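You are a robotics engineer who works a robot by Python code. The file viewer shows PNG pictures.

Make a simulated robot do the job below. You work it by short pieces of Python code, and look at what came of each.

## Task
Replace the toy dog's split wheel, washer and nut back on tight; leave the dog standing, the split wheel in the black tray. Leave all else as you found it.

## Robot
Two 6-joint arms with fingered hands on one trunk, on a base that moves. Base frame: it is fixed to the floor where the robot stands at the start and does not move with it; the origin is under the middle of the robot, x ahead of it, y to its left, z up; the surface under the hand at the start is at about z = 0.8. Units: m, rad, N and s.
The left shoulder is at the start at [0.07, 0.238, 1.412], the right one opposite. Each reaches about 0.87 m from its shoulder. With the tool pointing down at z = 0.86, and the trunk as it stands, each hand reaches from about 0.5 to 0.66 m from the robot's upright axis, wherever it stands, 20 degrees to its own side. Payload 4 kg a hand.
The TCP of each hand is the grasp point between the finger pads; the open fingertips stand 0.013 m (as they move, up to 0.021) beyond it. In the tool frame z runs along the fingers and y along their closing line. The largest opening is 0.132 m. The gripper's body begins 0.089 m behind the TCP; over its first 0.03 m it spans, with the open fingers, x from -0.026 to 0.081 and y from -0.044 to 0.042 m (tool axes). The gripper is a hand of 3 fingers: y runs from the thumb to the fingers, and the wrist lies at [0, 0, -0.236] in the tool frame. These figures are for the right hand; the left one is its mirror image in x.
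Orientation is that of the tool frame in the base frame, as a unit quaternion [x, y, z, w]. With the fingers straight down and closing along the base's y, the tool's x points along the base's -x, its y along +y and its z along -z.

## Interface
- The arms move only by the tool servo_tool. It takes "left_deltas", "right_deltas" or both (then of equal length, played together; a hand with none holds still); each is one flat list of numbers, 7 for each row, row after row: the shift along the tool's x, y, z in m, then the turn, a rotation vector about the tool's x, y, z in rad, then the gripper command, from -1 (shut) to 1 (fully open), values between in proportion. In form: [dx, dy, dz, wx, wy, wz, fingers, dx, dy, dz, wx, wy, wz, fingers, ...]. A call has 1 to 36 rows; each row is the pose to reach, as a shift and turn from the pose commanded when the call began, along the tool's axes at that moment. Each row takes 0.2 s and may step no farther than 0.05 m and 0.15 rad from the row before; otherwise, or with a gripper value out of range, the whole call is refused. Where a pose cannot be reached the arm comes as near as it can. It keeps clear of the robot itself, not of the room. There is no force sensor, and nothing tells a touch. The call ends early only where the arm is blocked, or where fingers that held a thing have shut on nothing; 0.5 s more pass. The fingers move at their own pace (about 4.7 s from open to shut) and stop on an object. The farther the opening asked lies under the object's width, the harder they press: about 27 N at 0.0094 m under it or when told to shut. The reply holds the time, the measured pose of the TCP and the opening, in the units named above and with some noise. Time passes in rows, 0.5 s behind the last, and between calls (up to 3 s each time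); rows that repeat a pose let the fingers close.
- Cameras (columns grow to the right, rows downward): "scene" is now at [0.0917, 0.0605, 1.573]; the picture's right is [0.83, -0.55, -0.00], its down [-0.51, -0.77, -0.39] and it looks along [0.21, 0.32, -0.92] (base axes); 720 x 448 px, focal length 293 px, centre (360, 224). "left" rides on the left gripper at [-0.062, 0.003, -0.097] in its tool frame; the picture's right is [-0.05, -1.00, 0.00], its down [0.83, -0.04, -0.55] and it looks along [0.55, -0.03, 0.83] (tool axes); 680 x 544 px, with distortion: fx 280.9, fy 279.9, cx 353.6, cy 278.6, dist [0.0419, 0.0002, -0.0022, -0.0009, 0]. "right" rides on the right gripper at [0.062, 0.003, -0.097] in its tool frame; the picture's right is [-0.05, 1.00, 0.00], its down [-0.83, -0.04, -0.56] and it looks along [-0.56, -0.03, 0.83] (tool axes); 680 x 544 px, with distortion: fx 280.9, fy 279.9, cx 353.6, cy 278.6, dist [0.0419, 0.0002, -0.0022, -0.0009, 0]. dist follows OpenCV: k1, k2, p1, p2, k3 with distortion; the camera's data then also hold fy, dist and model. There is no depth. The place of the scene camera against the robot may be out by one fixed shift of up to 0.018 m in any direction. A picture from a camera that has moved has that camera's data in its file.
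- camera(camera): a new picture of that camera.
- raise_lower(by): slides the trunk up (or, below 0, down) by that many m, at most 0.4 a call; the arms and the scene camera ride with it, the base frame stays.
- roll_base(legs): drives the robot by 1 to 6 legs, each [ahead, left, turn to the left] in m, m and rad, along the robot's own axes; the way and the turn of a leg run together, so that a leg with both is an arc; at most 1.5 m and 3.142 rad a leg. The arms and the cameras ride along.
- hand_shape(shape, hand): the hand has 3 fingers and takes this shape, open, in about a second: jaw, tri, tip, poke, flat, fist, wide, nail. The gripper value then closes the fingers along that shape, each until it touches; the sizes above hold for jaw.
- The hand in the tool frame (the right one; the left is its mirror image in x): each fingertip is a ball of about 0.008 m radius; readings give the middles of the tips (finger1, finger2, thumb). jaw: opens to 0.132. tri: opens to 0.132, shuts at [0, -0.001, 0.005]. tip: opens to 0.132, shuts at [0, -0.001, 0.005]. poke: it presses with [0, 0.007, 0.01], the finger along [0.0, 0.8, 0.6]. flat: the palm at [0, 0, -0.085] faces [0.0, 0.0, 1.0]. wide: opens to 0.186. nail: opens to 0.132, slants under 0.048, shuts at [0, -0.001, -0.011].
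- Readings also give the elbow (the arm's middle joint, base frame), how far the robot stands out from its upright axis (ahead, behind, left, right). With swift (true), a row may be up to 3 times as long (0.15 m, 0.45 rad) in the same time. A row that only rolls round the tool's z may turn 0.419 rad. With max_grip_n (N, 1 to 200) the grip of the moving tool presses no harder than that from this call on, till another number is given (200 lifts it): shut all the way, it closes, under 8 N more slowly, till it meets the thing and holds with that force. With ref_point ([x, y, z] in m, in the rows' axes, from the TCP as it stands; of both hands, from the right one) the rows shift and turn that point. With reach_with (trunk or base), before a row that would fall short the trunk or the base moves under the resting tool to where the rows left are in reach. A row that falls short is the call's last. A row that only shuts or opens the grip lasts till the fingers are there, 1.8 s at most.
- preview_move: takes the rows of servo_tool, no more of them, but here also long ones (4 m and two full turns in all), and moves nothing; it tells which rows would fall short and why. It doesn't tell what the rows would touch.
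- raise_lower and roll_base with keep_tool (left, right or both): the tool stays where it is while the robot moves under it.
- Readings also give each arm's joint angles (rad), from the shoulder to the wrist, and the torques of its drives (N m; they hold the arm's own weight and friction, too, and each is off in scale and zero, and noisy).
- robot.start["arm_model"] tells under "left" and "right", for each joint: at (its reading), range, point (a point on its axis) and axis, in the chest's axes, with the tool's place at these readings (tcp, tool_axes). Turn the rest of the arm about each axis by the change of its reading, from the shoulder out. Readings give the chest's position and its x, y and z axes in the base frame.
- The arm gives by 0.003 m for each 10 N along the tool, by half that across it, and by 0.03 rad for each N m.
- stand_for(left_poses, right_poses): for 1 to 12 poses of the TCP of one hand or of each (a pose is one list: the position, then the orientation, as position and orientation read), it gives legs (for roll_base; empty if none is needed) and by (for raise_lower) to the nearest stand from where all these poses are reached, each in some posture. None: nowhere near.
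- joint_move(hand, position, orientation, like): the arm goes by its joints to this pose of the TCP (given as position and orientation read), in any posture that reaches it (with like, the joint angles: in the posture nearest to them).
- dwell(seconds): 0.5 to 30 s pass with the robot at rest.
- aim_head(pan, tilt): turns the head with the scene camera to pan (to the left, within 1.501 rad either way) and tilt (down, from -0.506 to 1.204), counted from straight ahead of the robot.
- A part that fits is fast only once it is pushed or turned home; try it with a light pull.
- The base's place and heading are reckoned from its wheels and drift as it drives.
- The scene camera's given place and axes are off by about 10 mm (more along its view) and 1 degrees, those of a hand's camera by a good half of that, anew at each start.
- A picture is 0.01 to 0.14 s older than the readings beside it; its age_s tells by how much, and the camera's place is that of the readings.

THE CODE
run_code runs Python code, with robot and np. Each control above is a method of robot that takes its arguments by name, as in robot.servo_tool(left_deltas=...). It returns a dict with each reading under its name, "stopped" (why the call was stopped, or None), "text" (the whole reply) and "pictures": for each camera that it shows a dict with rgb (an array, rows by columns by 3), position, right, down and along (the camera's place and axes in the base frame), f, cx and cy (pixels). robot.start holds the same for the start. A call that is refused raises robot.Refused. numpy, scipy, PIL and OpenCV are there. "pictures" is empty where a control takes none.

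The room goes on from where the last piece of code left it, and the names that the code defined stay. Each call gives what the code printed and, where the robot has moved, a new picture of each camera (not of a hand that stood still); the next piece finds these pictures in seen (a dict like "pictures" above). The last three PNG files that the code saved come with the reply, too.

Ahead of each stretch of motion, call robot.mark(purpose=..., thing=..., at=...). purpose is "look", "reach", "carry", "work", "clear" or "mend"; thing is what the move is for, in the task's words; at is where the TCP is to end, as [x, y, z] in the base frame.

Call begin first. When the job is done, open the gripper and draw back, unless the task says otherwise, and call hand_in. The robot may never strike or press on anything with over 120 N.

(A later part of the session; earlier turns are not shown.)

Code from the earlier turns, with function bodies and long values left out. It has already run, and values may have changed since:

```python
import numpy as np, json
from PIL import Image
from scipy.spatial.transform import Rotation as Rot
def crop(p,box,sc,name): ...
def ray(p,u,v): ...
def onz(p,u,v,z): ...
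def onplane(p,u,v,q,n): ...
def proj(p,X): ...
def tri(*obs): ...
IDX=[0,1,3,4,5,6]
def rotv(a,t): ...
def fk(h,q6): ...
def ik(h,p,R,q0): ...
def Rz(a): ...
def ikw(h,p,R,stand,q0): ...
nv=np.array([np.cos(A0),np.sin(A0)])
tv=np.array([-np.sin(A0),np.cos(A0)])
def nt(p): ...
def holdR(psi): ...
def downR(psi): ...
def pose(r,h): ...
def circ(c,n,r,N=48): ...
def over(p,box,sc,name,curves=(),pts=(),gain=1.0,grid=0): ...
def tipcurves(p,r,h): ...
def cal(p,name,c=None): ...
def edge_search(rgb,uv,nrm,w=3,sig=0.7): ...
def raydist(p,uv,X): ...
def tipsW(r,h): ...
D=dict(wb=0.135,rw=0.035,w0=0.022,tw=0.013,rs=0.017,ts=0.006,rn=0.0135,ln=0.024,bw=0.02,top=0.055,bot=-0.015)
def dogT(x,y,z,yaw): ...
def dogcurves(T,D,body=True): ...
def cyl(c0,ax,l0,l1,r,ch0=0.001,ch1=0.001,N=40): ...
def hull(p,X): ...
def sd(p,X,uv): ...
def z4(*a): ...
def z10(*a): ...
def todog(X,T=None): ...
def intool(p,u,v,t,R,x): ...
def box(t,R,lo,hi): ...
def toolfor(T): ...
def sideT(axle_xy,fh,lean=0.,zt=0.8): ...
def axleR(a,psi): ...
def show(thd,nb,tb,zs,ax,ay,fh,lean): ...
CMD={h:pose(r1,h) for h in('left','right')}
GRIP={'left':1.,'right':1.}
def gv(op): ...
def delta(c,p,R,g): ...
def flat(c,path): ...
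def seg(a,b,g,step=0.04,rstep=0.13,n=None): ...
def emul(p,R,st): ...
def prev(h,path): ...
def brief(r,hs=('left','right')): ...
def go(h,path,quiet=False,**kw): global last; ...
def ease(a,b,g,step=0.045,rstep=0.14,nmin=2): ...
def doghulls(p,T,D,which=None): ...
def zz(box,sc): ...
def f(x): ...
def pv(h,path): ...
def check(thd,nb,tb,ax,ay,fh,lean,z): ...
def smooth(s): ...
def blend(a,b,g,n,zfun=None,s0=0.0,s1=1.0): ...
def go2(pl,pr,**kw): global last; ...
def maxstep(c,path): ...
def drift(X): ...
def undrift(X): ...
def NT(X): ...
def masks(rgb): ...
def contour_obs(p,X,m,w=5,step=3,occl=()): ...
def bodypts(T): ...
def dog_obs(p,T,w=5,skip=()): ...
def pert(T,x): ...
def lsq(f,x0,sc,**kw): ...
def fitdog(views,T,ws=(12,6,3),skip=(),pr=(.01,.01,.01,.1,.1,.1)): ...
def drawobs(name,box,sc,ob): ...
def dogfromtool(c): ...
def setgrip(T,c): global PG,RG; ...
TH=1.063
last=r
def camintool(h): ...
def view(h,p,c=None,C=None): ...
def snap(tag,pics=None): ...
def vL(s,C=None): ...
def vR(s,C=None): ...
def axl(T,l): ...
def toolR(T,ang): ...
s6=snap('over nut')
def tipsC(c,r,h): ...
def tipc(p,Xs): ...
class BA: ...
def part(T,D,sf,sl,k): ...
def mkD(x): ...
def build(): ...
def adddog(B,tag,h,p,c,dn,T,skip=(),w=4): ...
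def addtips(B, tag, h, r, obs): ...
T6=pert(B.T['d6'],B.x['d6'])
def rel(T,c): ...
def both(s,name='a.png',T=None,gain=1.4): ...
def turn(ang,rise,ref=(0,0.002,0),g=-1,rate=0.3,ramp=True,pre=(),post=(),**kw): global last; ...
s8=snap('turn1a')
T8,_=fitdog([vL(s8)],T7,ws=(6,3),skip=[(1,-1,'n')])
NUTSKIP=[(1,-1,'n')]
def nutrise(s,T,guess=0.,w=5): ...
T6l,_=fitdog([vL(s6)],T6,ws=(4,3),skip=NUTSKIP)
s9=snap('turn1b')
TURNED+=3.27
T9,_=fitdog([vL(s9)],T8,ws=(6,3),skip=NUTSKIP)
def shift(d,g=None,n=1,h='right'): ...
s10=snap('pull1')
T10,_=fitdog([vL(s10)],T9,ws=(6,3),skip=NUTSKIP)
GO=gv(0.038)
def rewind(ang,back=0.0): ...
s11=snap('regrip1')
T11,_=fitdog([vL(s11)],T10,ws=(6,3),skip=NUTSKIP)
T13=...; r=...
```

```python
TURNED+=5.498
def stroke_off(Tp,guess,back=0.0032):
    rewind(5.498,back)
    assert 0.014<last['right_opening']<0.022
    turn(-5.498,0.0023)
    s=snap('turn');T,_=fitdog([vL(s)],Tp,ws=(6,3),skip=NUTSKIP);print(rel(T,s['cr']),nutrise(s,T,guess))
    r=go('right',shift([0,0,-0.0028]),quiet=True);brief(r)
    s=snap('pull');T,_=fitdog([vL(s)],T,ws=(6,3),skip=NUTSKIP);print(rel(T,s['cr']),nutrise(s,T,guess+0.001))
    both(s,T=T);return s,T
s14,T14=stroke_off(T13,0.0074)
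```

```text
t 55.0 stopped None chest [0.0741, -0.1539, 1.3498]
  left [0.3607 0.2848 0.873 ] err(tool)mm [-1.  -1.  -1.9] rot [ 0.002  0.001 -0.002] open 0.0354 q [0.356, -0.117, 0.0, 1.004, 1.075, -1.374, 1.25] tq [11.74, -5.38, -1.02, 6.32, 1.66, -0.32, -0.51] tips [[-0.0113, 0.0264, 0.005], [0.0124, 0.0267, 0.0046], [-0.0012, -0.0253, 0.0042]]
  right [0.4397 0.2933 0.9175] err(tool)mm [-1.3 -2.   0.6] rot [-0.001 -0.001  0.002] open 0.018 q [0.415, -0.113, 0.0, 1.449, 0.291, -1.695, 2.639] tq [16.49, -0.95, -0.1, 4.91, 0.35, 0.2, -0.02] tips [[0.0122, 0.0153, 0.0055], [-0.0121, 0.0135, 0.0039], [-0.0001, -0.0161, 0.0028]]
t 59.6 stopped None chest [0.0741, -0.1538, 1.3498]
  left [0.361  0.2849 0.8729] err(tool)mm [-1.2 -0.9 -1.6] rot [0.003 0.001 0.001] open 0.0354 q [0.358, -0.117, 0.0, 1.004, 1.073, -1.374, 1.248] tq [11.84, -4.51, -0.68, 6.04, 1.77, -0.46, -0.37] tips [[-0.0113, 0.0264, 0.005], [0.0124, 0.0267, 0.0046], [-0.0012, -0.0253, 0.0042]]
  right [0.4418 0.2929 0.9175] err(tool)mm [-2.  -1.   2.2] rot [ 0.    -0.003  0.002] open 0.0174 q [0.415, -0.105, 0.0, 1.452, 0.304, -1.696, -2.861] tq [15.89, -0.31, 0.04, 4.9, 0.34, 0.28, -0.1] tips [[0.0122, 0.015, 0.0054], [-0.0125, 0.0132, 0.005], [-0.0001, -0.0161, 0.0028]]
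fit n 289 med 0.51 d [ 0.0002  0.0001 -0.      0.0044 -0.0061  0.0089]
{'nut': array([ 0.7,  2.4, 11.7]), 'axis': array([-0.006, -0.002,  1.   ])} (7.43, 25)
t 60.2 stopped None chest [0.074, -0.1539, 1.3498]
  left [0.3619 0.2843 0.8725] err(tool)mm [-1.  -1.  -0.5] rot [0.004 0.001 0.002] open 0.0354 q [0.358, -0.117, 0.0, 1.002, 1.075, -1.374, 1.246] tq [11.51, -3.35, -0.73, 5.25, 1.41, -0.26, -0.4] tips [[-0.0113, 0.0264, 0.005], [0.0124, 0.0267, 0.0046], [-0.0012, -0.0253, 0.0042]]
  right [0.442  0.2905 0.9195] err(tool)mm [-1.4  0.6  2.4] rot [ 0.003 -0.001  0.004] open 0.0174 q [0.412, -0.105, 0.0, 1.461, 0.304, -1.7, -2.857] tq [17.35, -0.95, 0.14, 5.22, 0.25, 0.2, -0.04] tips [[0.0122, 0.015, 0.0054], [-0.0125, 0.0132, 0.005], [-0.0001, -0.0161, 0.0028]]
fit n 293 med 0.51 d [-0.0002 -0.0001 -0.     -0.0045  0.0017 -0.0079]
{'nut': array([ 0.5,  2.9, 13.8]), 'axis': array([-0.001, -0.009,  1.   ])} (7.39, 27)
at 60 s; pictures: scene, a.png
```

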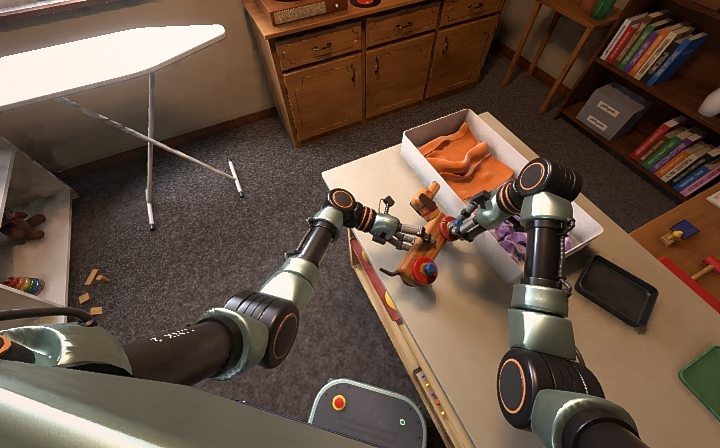

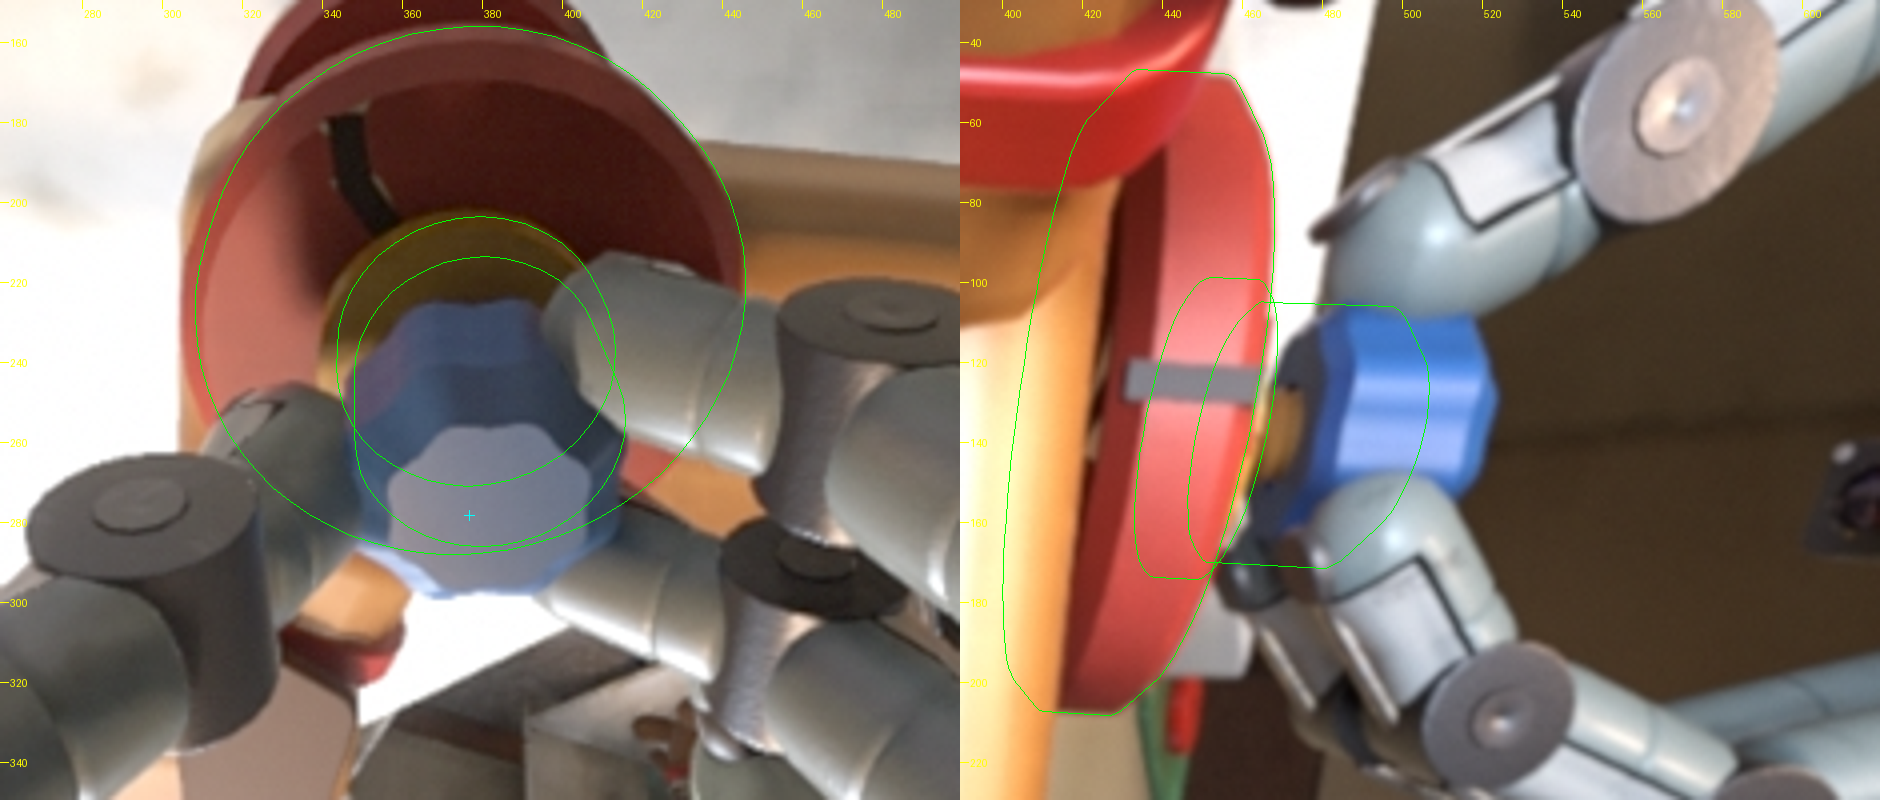

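```python
TURNED+=5.498
s15,T15=stroke_off(T14,0.0095,back=0.0028)
```

```text
t 66.8 stopped None chest [0.074, -0.1539, 1.3498]
  left [0.3613 0.2852 0.8717] err(tool)mm [-1.4  0.2 -1. ] rot [ 0.002  0.001 -0.002] open 0.0354 q [0.356, -0.117, 0.0, 1.004, 1.073, -1.374, 1.25] tq [12.16, -5.42, -0.83, 6.33, 1.77, -0.32, -0.48] tips [[-0.0113, 0.0264, 0.005], [0.0124, 0.0267, 0.0046], [-0.0012, -0.0253, 0.0042]]
  right [0.4407 0.2915 0.9188] err(tool)mm [-0.9 -0.7  0.9] rot [ 0.002  0.002 -0.001] open 0.0155 q [0.41, -0.11, 0.0, 1.463, 0.298, -1.698, 2.637] tq [16.22, -0.7, 0.0, 4.5, 0.35, 0.2, -0.06] tips [[0.0119, 0.0161, 0.005], [-0.0116, 0.0142, 0.0046], [-0.0002, -0.0162, 0.0044]]
t 71.2 stopped None chest [0.074, -0.154, 1.3498]
  left [0.3614 0.2852 0.8718] err(tool)mm [-1.5  0.  -1. ] rot [-0.001  0.003 -0.001] open 0.0354 q [0.358, -0.117, 0.0, 1.002, 1.073, -1.374, 1.25] tq [12.83, -5.1, -0.89, 6.38, 1.75, -0.31, -0.39] tips [[-0.0113, 0.0264, 0.005], [0.0124, 0.0267, 0.0046], [-0.0012, -0.0253, 0.0042]]
  right [0.4436 0.2904 0.9207] err(tool)mm [-0.6 -0.4  0.3] rot [-0.001 -0.002  0.005] open 0.0155 q [0.417, -0.101, 0.0, 1.459, 0.305, -1.707, -2.857] tq [15.59, -1.09, 0.06, 4.35, 0.04, 0.1, -0.06] tips [[0.012, 0.0149, 0.0048], [-0.0116, 0.0142, 0.0046], [-0.0003, -0.016, 0.0028]]
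fit n 301 med 0.49 d [0.0001 0.0001 0.     0.0051 0.0004 0.009 ]
{'nut': array([ 0.8,  2.4, 14. ]), 'axis': array([-0.007, -0.001,  1.   ])} (10.18, 25)
t 71.6 stopped None chest [0.074, -0.154, 1.3498]
  left [0.3613 0.2853 0.8717] err(tool)mm [-1.5  0.2 -1. ] rot [ 0.002  0.001 -0.002] open 0.0354 q [0.356, -0.117, 0.0, 1.004, 1.073, -1.374, 1.25] tq [11.87, -4.66, -0.41, 6.54, 2.02, -0.37, -0.49] tips [[-0.0113, 0.0264, 0.005], [0.0124, 0.0267, 0.0046], [0.0003, -0.0232, 0.0025]]
  right [0.4442 0.2912 0.9237] err(tool)mm [-1.9 -1.6  0.5] rot [0.002 0.001 0.006] open 0.0155 q [0.415, -0.101, 0.0, 1.47, 0.305, -1.714, -2.852] tq [14.67, -0.72, -0.04, 4.54, 0.43, 0.07, -0.03] tips [[0.012, 0.0149, 0.0048], [-0.0116, 0.0142, 0.0046], [-0.0003, -0.016, 0.0028]]
fit n 299 med 0.49 d [ 0.0001 -0.      0.     -0.0036 -0.005   0.0004]
{'nut': array([ 0.3,  2.2, 16.8]), 'axis': array([-0.004,  0.   ,  1.   ])} (12.59, 13)
at 72 s; pictures: scene, right, a.png
```

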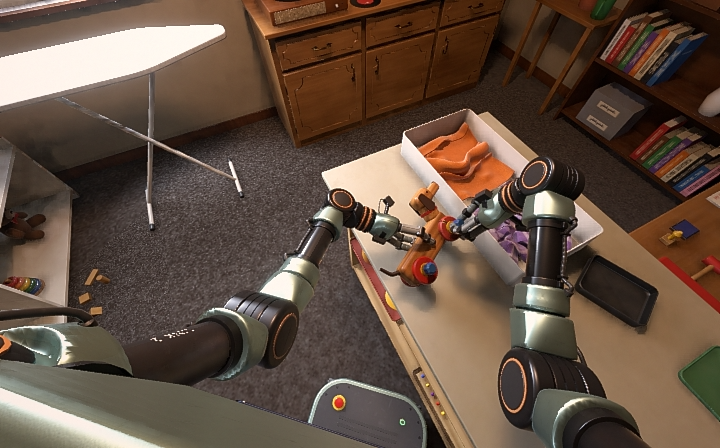

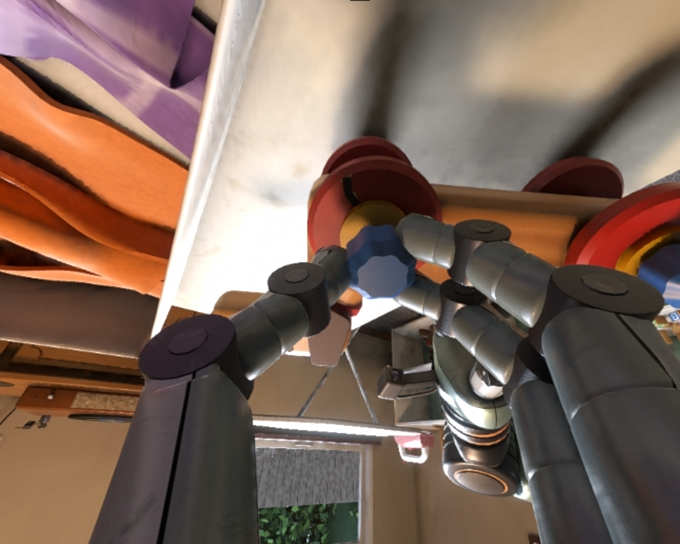

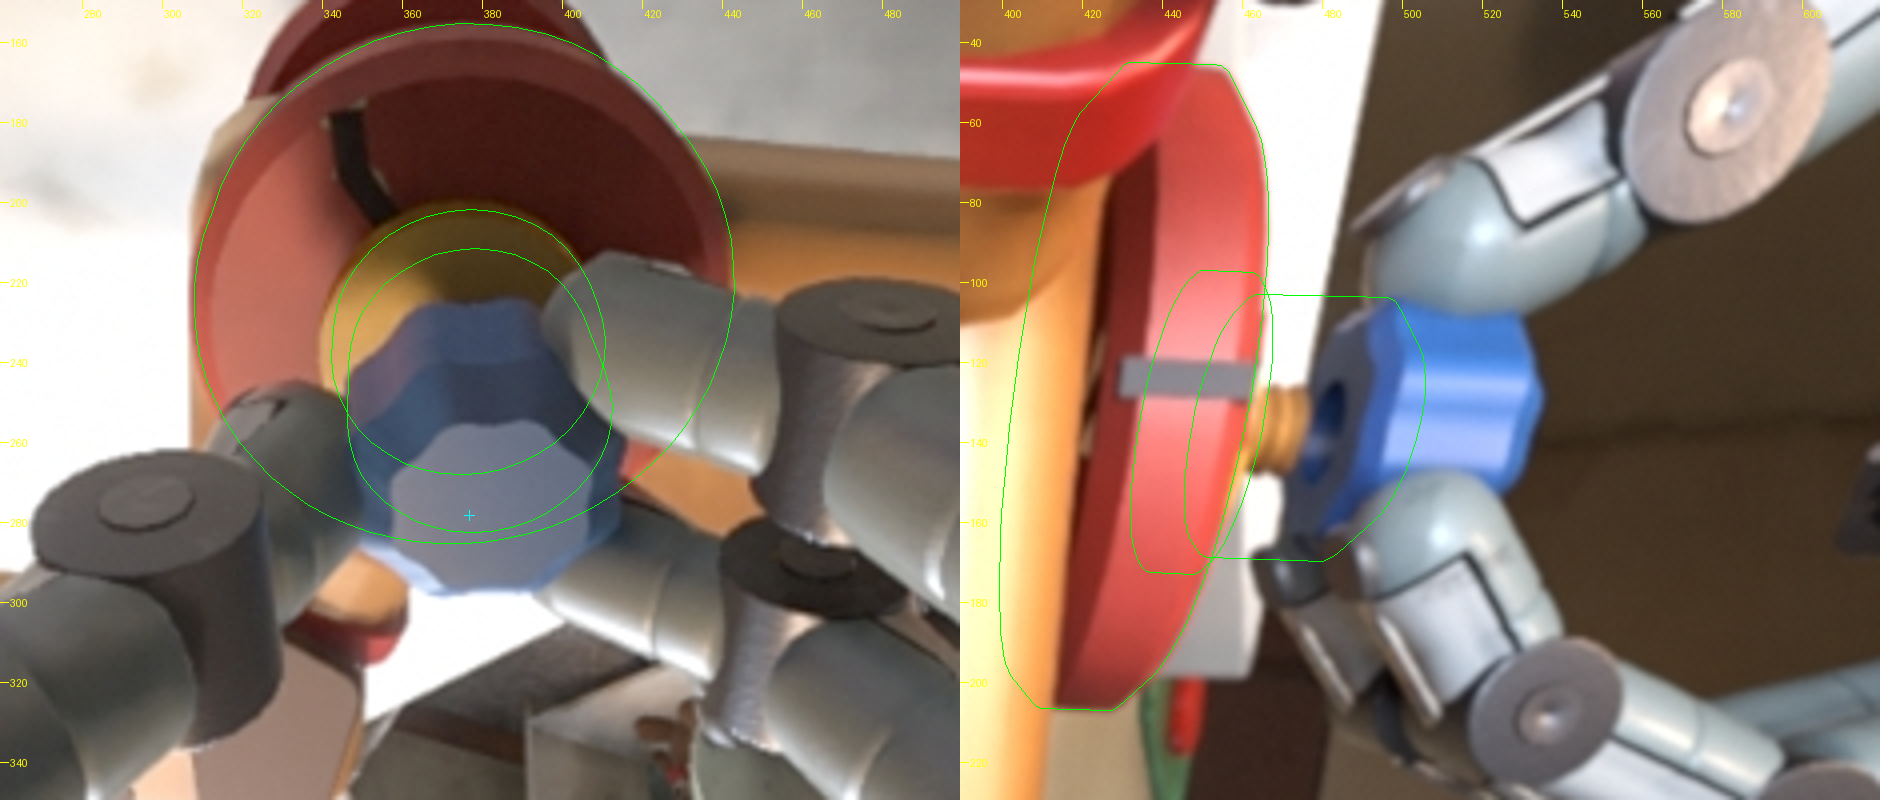

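```python
TURNED+=5.498
T8r,_=fitdog([vR(s8)],T8,ws=(6,3),skip=NUTSKIP)
over(vR(s8),(0,160,180,320),6,'a.png',doghulls(vR(s8),T8r,D,[(-1,-1)]),grid=10)
over(vL(s15),(440,60,580,200),8,'b.png',tipc(vL(s15),tipsC(s15['cr'],s15['r'],'right'))+[circ(axl(T15,l),T15[1][:,1],0.0045) for l in(0.045,0.0525)],grid=10)
STN=(0.074,-0.154,1.063,1.3498)
def fromNT(n,t,z): return drift(np.r_[n*nv+t*tv,z])
qn=np.array(last['right_joint angles'])[IDX]
for n_,t_ in((0.47,0.07),(0.5,0.02),(0.56,-0.05),(0.61,-0.07),(0.63,-0.13)):
    for z in(0.812,0.87,0.9):
        q,e,el,w=ikw('right',fromNT(n_,t_,z),downR(TH+np.radians(-108)),STN,qn);print(n_,t_,z,q.round(2),round(e,3))
```

```text
fit n 189 med 0.17 d [-0.0005 -0.0017  0.0013  0.0309  0.0032  0.0107]
0.47 0.07 0.812 [ 0.14 -0.18  1.55 -0.18 -1.7  -2.82] 0.0
0.47 0.07 0.87 [ 0.16 -0.21  1.71 -0.22 -1.87 -2.86] 0.0
0.47 0.07 0.9 [ 0.19 -0.22  1.77 -0.24 -1.96 -2.88] 0.0
0.5 0.02 0.812 [ 0.08 -0.02  1.64 -0.03 -1.73 -2.83] 0.0
0.5 0.02 0.87 [ 0.11 -0.03  1.8  -0.03 -1.91 -2.83] 0.0
0.5 0.02 0.9 [ 0.13 -0.03  1.86 -0.03 -2.   -2.84] 0.0
0.56 -0.05 0.812 [ 0.04  0.26  1.66  0.26 -1.7  -2.8 ] 0.0
0.56 -0.05 0.87 [ 0.06  0.31  1.81  0.32 -1.86 -2.75] 0.0
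0.56 -0.05 0.9 [ 0.08  0.33  1.88  0.36 -1.95 -2.72] 0.0
0.61 -0.07 0.812 [ 0.1   0.38  1.54  0.38 -1.64 -2.84] 0.0
0.61 -0.07 0.87 [ 0.11  0.45  1.7   0.46 -1.8  -2.77] 0.0
0.61 -0.07 0.9 [ 0.13  0.48  1.76  0.5  -1.87 -2.73] 0.0
0.63 -0.13 0.812 [-0.01  0.57  1.57  0.57 -1.56 -2.83] 0.0
0.63 -0.13 0.87 [-0.02  0.68  1.73  0.68 -1.68 -2.73] 0.0
0.63 -0.13 0.9 [-0.01  0.74  1.79  0.75 -1.73 -2.68] 0.0
at 72 s; pictures: a.png, b.png
```

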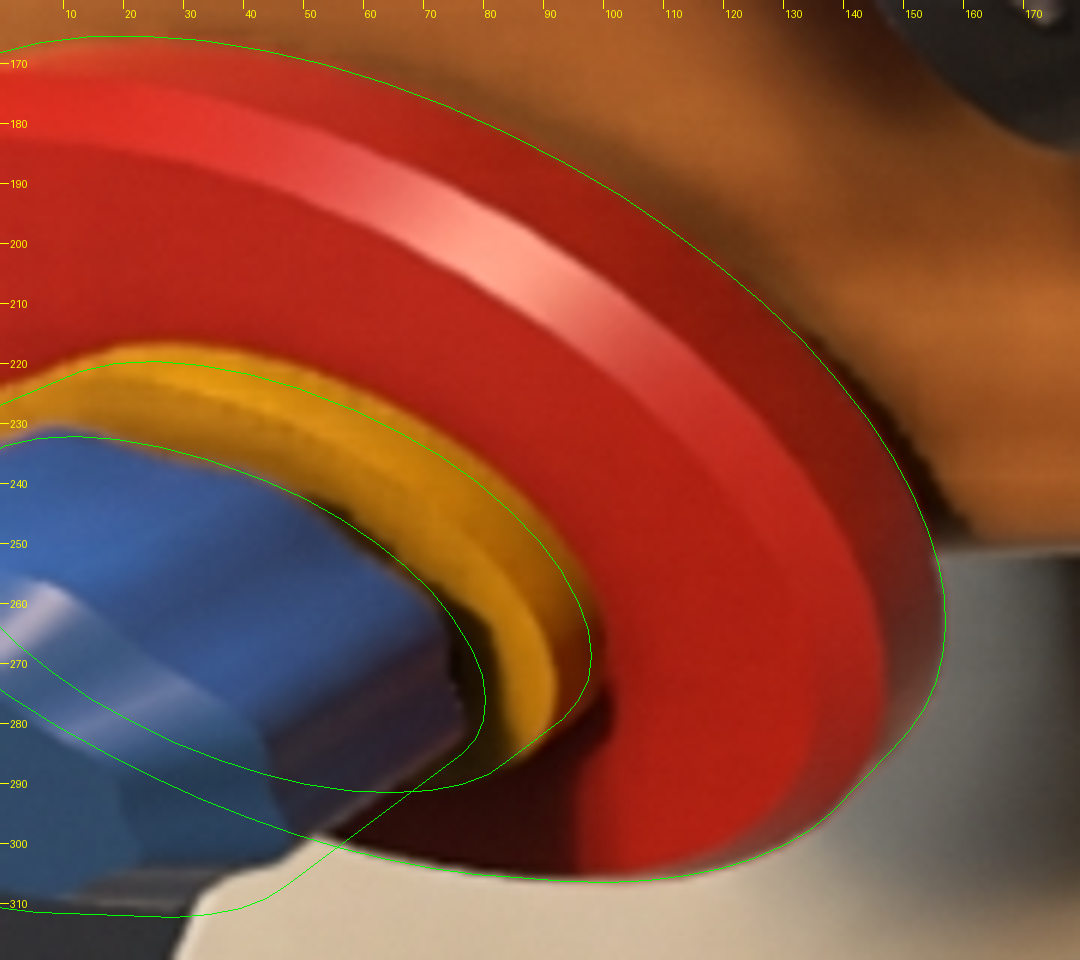

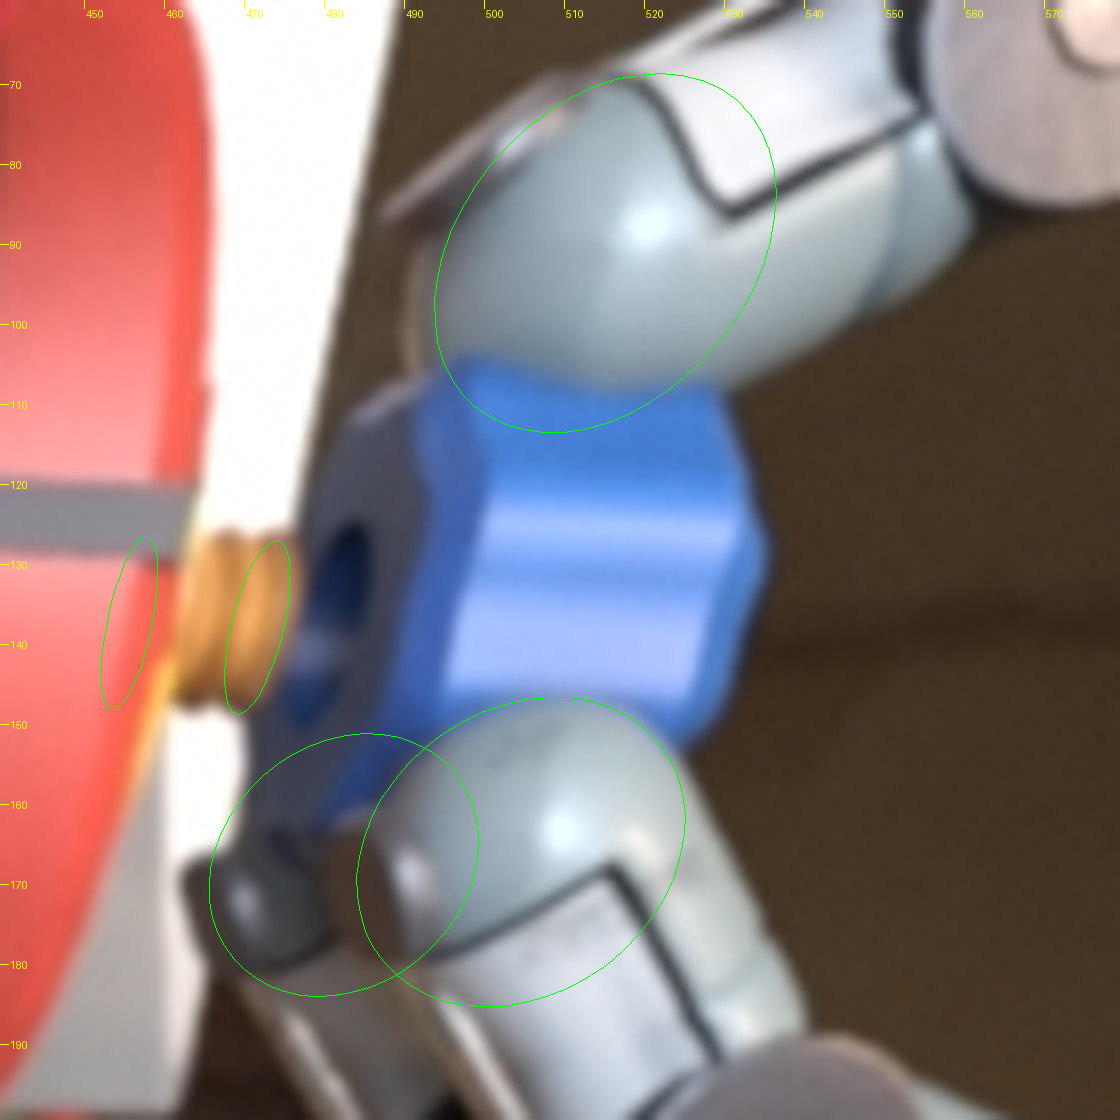

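```python
D.update(ts=0.005,rs=0.0167,ln=0.0205)
def bez(a,b,c1,c2,g,step=0.035,rstep=0.13,r0=0.12,r1=0.88,roll=0.,nmin=5,e=0.65):
    t=np.linspace(0,1,200)[:,None];P=(1-t)**3*a[0]+3*(1-t)**2*t*(a[0]+c1)+3*(1-t)*t**2*(b[0]+c2)+t**3*b[0]
    L=np.r_[0,np.cumsum(np.linalg.norm(np.diff(P,axis=0),axis=1))]
    w=Rot.from_matrix(a[1].T@b[1]@Rz(-roll)).as_rotvec()
    for n in range(nmin,80):
        s=np.arange(1,n+1)/n;s=(1-e)*s+e*smooth(s);u=np.clip((np.arange(1,n+1)/n-r0)/(r1-r0),0,1);u=0.7*u+0.3*smooth(u)
        path=[(np.array([np.interp(k*L[-1],L,P[:,i]) for i in range(3)]),a[1]@Rot.from_rotvec(w*v).as_matrix()@Rz(roll*v),g) for k,v in zip(s,u)]
        m=maxstep(a,path)
        if m[0]<=step and max(m[1:])<=rstep: return path
def handpts(op):
    y=op/2+0.008;k=max(0.064,y+0.014)
    return np.array([[x,s*yy,z] for s in(1,-1) for x in((-0.023,0.023) if s>0 else (-0.011,0.011)) for yy,z in((y,0.014),(y+0.022,-0.016),(k,-0.052),(0.044,-0.09))]+[[0.083,y_,z] for y_ in(-0.018,0.02) for z in(-0.089,-0.125)])
def checkpath(path,op=0.03,h='right'):
    q=np.array(last[h+'_joint angles'])[IDX];lo=np.full(6,9.);hi=-lo;em=0;cl=9;zl=9
    for p,R,g in path:
        q,e,el,w=ikw(h,p,R,STN,q);lo=np.minimum(lo,q);hi=np.maximum(hi,q);em=max(em,e)
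        X=NT(p+handpts(op)@R.T);d=np.stack([0.555-X[:,0],X[:,0]-0.84,0.02-X[:,1],X[:,2]-0.9],1);cl=min(cl,np.where(d.max(1)>0,np.linalg.norm(np.clip(d,0,9),axis=1),d.max(1)).min());zl=min(zl,X[:,2].min())
    print('rows',len(path),'q lo',lo.round(2),'hi',hi.round(2),'end',q.round(2),'err',round(em,4),'bin',round(cl,3),'lowest',round(zl,4));t=pv(h,path);print(t)
    return em<1e-3 and cl>0.012 and t.startswith('every')
NUTOFF=CMD['right'];  # pose at which the nut was clear of the stud
c=CMD['right'];pN=fromNT(0.46,0.015,0.8145);RN=downR(TH+np.radians(-108))
path=bez(c,(pN,RN),-c[1][:,2]*0.05,np.array([0,0,0.10]),-1,step=0.035,e=0.8)
if checkpath(path):
    robot.mark(purpose="carry",thing="nut",at=[float(v) for v in pN])
    go('right',path);s16=snap('nut down')
    both(s16,T=None)
```

```text
rows 10 q lo [-0.01 -0.12  1.51 -0.13 -1.93 -2.86] hi [ 0.41 -0.08  1.87  0.32 -1.74 -2.82] end [-0.01 -0.12  1.75 -0.12 -1.74 -2.85] err 0.0 bin 0.033 lowest 0.8005
every row is in reach
t 73.9 stopped None chest [0.073, -0.1547, 1.3511]
  right [0.45   0.1066 0.8139] err(tool)mm [-1.8  0.3  0.6] rot [ 0.001 -0.003  0.003] open 0.016 q [-0.014, -0.119, 0.0, 1.744, -0.119, -1.723, -2.845] tq [8.34, -0.76, 0.06, 3.99, -0.01, 0.21, -0.04] tips [[0.012, 0.0149, 0.0048], [-0.0116, 0.0142, 0.0046], [-0.0003, -0.016, 0.0028]]
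at 74 s; pictures: scene, right, a.png
```

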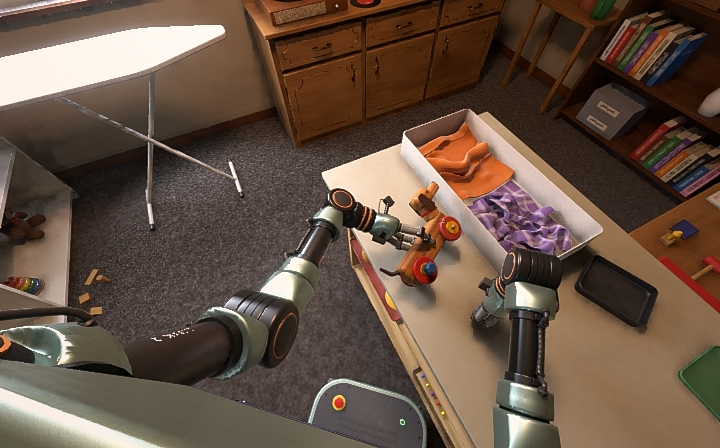

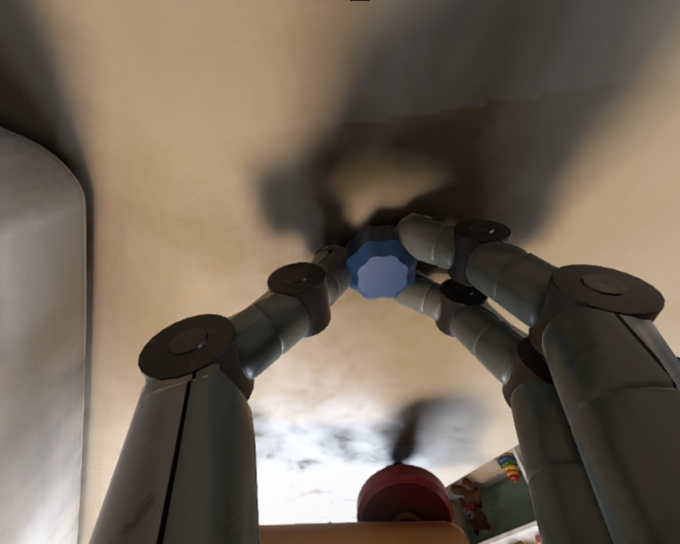

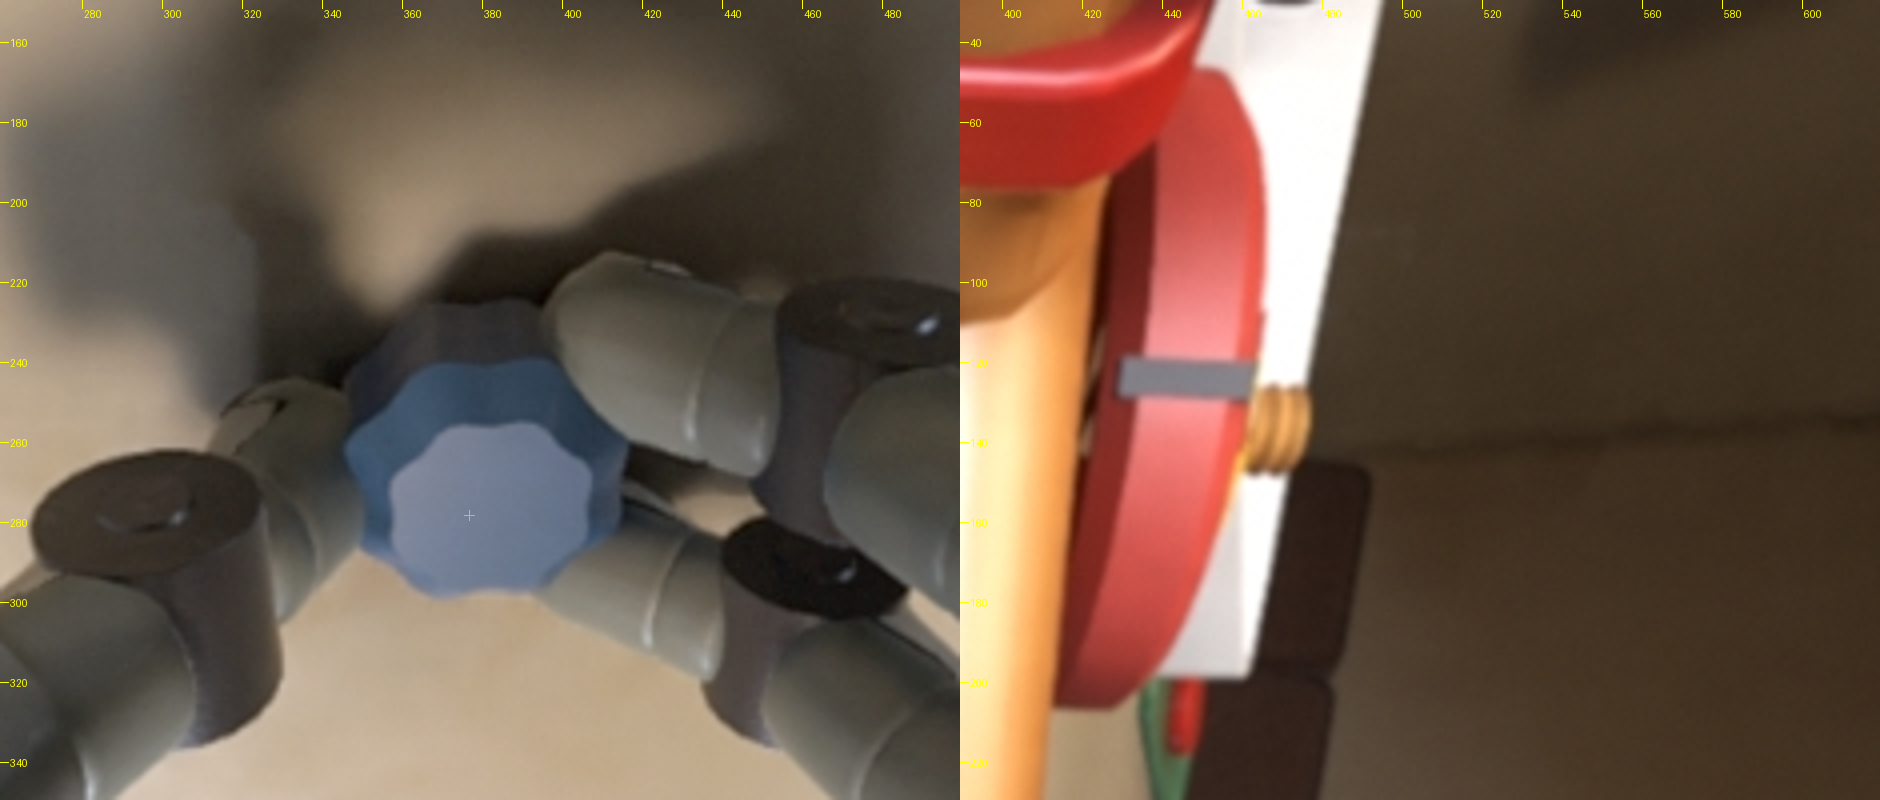

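```python
robot.mark(purpose="clear",thing="nut",at=[float(v) for v in pN])
go('right',shift([0,0,0],gv(0.04)));s17=snap('nut released')
a=over(vR(s16),(300,190,470,320),6,'a.png',gain=1.6,grid=10);b=over(vR(s17),(300,190,470,320),6,'a.png',gain=1.6,grid=10)
def side(name,*ims):
    im=Image.new('RGB',(sum(i.width for i in ims),max(i.height for i in ims)));x=0
    for i in ims: im.paste(i,(x,0));x+=i.width
    im.save(name)
side('a.png',a,b)
```

```text
t 76.2 stopped None chest [0.0728, -0.1548, 1.3511]
  right [0.4511 0.1082 0.8144] err(tool)mm [-2.2 -1.6  0.1] rot [-0.001 -0.002  0.003] open 0.041 q [-0.012, -0.119, 0.0, 1.74, -0.117, -1.724, -2.845] tq [8.56, -0.36, 0.13, 4.12, -0.04, 0.11, -0.05] tips [[0.0118, 0.0285, 0.0054], [-0.0129, 0.0278, 0.0052], [-0.0004, -0.029, 0.0034]]
at 76 s; pictures: scene, right
```

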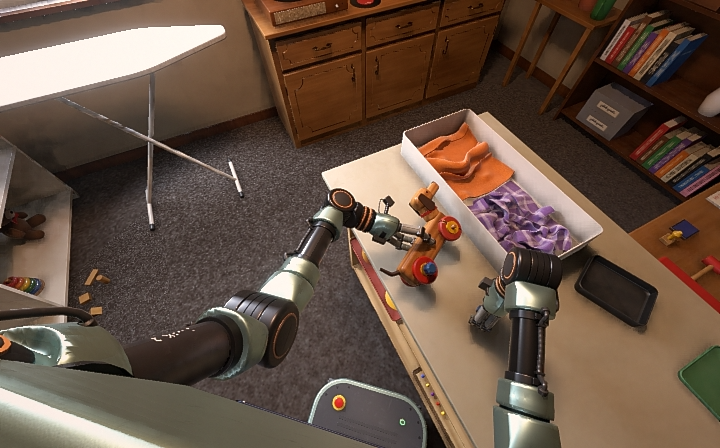

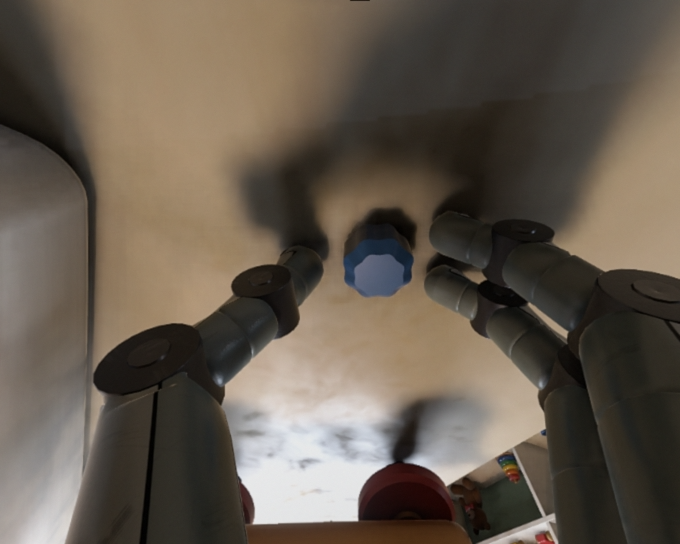

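```python
ALLSKIP=[(1,-1,'n'),(1,-1,'s'),(1,-1,'w')]
c=CMD['right'];NUTPOSE=c
up=(c[0]+[0,0,0.035],c[1]);go('right',ease(c,up,gv(0.04),nmin=2),quiet=True)
Tc=T15
Rw=toolR(Tc,np.radians(20));pw=axl(Tc,0.078)
robot.mark(purpose="reach",thing="washer",at=[float(v) for v in axl(Tc,0.05)])
r=robot.hand_shape(shape='nail',hand='right');last=r;brief(r,('right',))
path=bez(up,(pw,Rw),np.array([0,0.03,0.09]),-Rw[:,2]*0.06,gv(0.046),roll=2.9,r0=0,r1=1,rstep=0.145)
ok=checkpath(path,0.1)
print([ (todog(p,Tc)-[D['wb']/2,0,0]).round(3) for p,R,g in path[::3]])
```

```text
t 78.0 stopped None chest [0.0731, -0.1545, 1.3511]
  right [0.4499 0.1075 0.8492] err(tool)mm [-2.5 -0.2  0.3] rot [ 0.001 -0.003  0.003] open 0.1308 q [0.0, -0.136, 0.0, 1.84, -0.138, -1.831, -2.861] tq [8.17, -1.07, -0.04, 4.27, -0.03, -0.01, -0.08] tips [[0.0123, 0.0733, 0.0062], [-0.0125, 0.0729, 0.0054], [-0.0005, -0.0742, 0.0039]]
rows 23 q lo [ 0.   -0.13  1.5  -0.12 -1.99 -2.77] hi [ 0.42 -0.08  1.9   0.32 -1.75  0.11] end [ 0.41 -0.09  1.5   0.32 -1.75  0.11] err 0.0 bin 0.009 lowest 0.8394
every row is in reach
[array([-0.113, -0.065, -0.156]), array([-0.106, -0.081, -0.142]), array([-0.093, -0.098, -0.118]), array([-0.073, -0.113, -0.089]), array([-0.049, -0.12 , -0.058]), array([-0.025, -0.117, -0.028]), array([-0.007, -0.102, -0.007]), array([-0.   , -0.082, -0.   ])]
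at 78 s; pictures: scene, right
```

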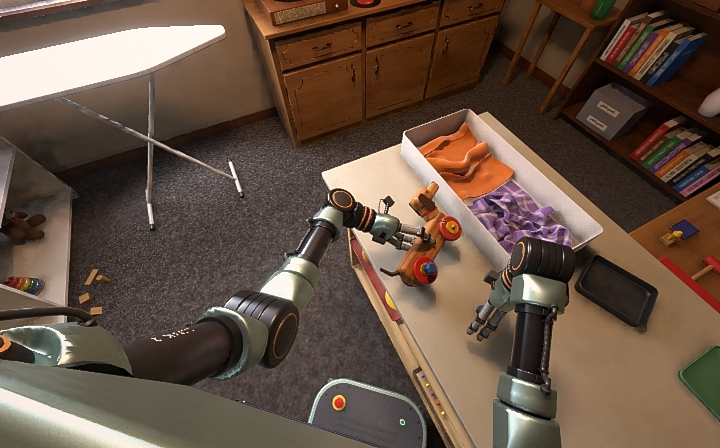

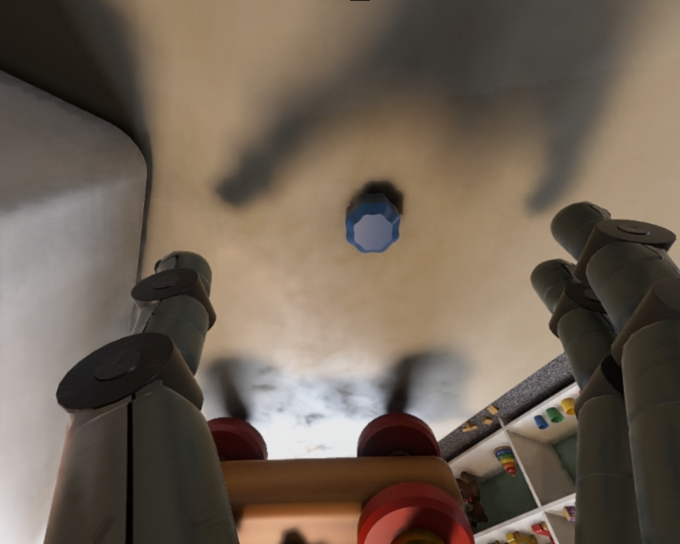

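```python
s18=snap('above nut open')
path=bez(up,(pw,Rw),np.array([-0.012,0.03,0.085]),-Rw[:,2]*0.06,gv(0.046),roll=2.9,r0=0.05,r1=1,rstep=0.145,e=0.3)
ok=checkpath(path,0.09)
if ok:
    go('right',path);s19=snap('over washer')
    T19,_=fitdog([vL(s19)],T15,ws=(6,3),skip=NUTSKIP);T19r,_=fitdog([vR(s19)],T19,ws=(8,4,3),skip=NUTSKIP);print(rel(T19,s19['cr']),rel(T19r,s19['cr']))
    tp=tipsC(s19['cr'],last,'right')
    side('w1.png',over(vR(s19),(240,120,520,340),4,'a.png',doghulls(vR(s19),T19r,D,[(1,-1)])[:2]+tipc(vR(s19),tp),gain=1.3,grid=20),over(vL(s19),(430,20,650,240),4,'a.png',tipc(vL(s19),tp),grid=20))
```

```text
rows 24 q lo [ 0.01 -0.14  1.5  -0.15 -1.99 -2.87] hi [ 0.42 -0.09  1.9   0.32 -1.75  0.11] end [ 0.41 -0.09  1.5   0.32 -1.75  0.11] err 0.0 bin 0.018 lowest 0.8421
every row is in reach
t 83.8 stopped None chest [0.0742, -0.1543, 1.3509]
  right [0.4428 0.2862 0.9296] err(tool)mm [2.9 0.1 2.1] rot [-0.004 -0.001  0.001] open 0.0439 q [0.408, -0.098, 0.0, 1.504, 0.316, -1.735, 0.103] tq [15.52, -1.4, 0.15, 4.64, 0.32, 0.04, -0.04] tips [[0.0114, 0.0308, -0.0106], [-0.0119, 0.0304, -0.0104], [0.0003, -0.032, -0.012]]
fit n 301 med 0.5 d [-0.0001  0.0001 -0.      0.0005 -0.0013 -0.0007]
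fit n 225 med 0.2 d [-0.0005 -0.0013 -0.001   0.0252 -0.0002  0.0085]
{'nut': array([ 0.1, -0.1, 25. ]), 'axis': array([0.   , 0.001, 1.   ])} {'nut': array([-2.1, -0.9, 24.3]), 'axis': array([0.027, 0.001, 1.   ])}
at 84 s; pictures: scene, right, a.png, w1.png
```

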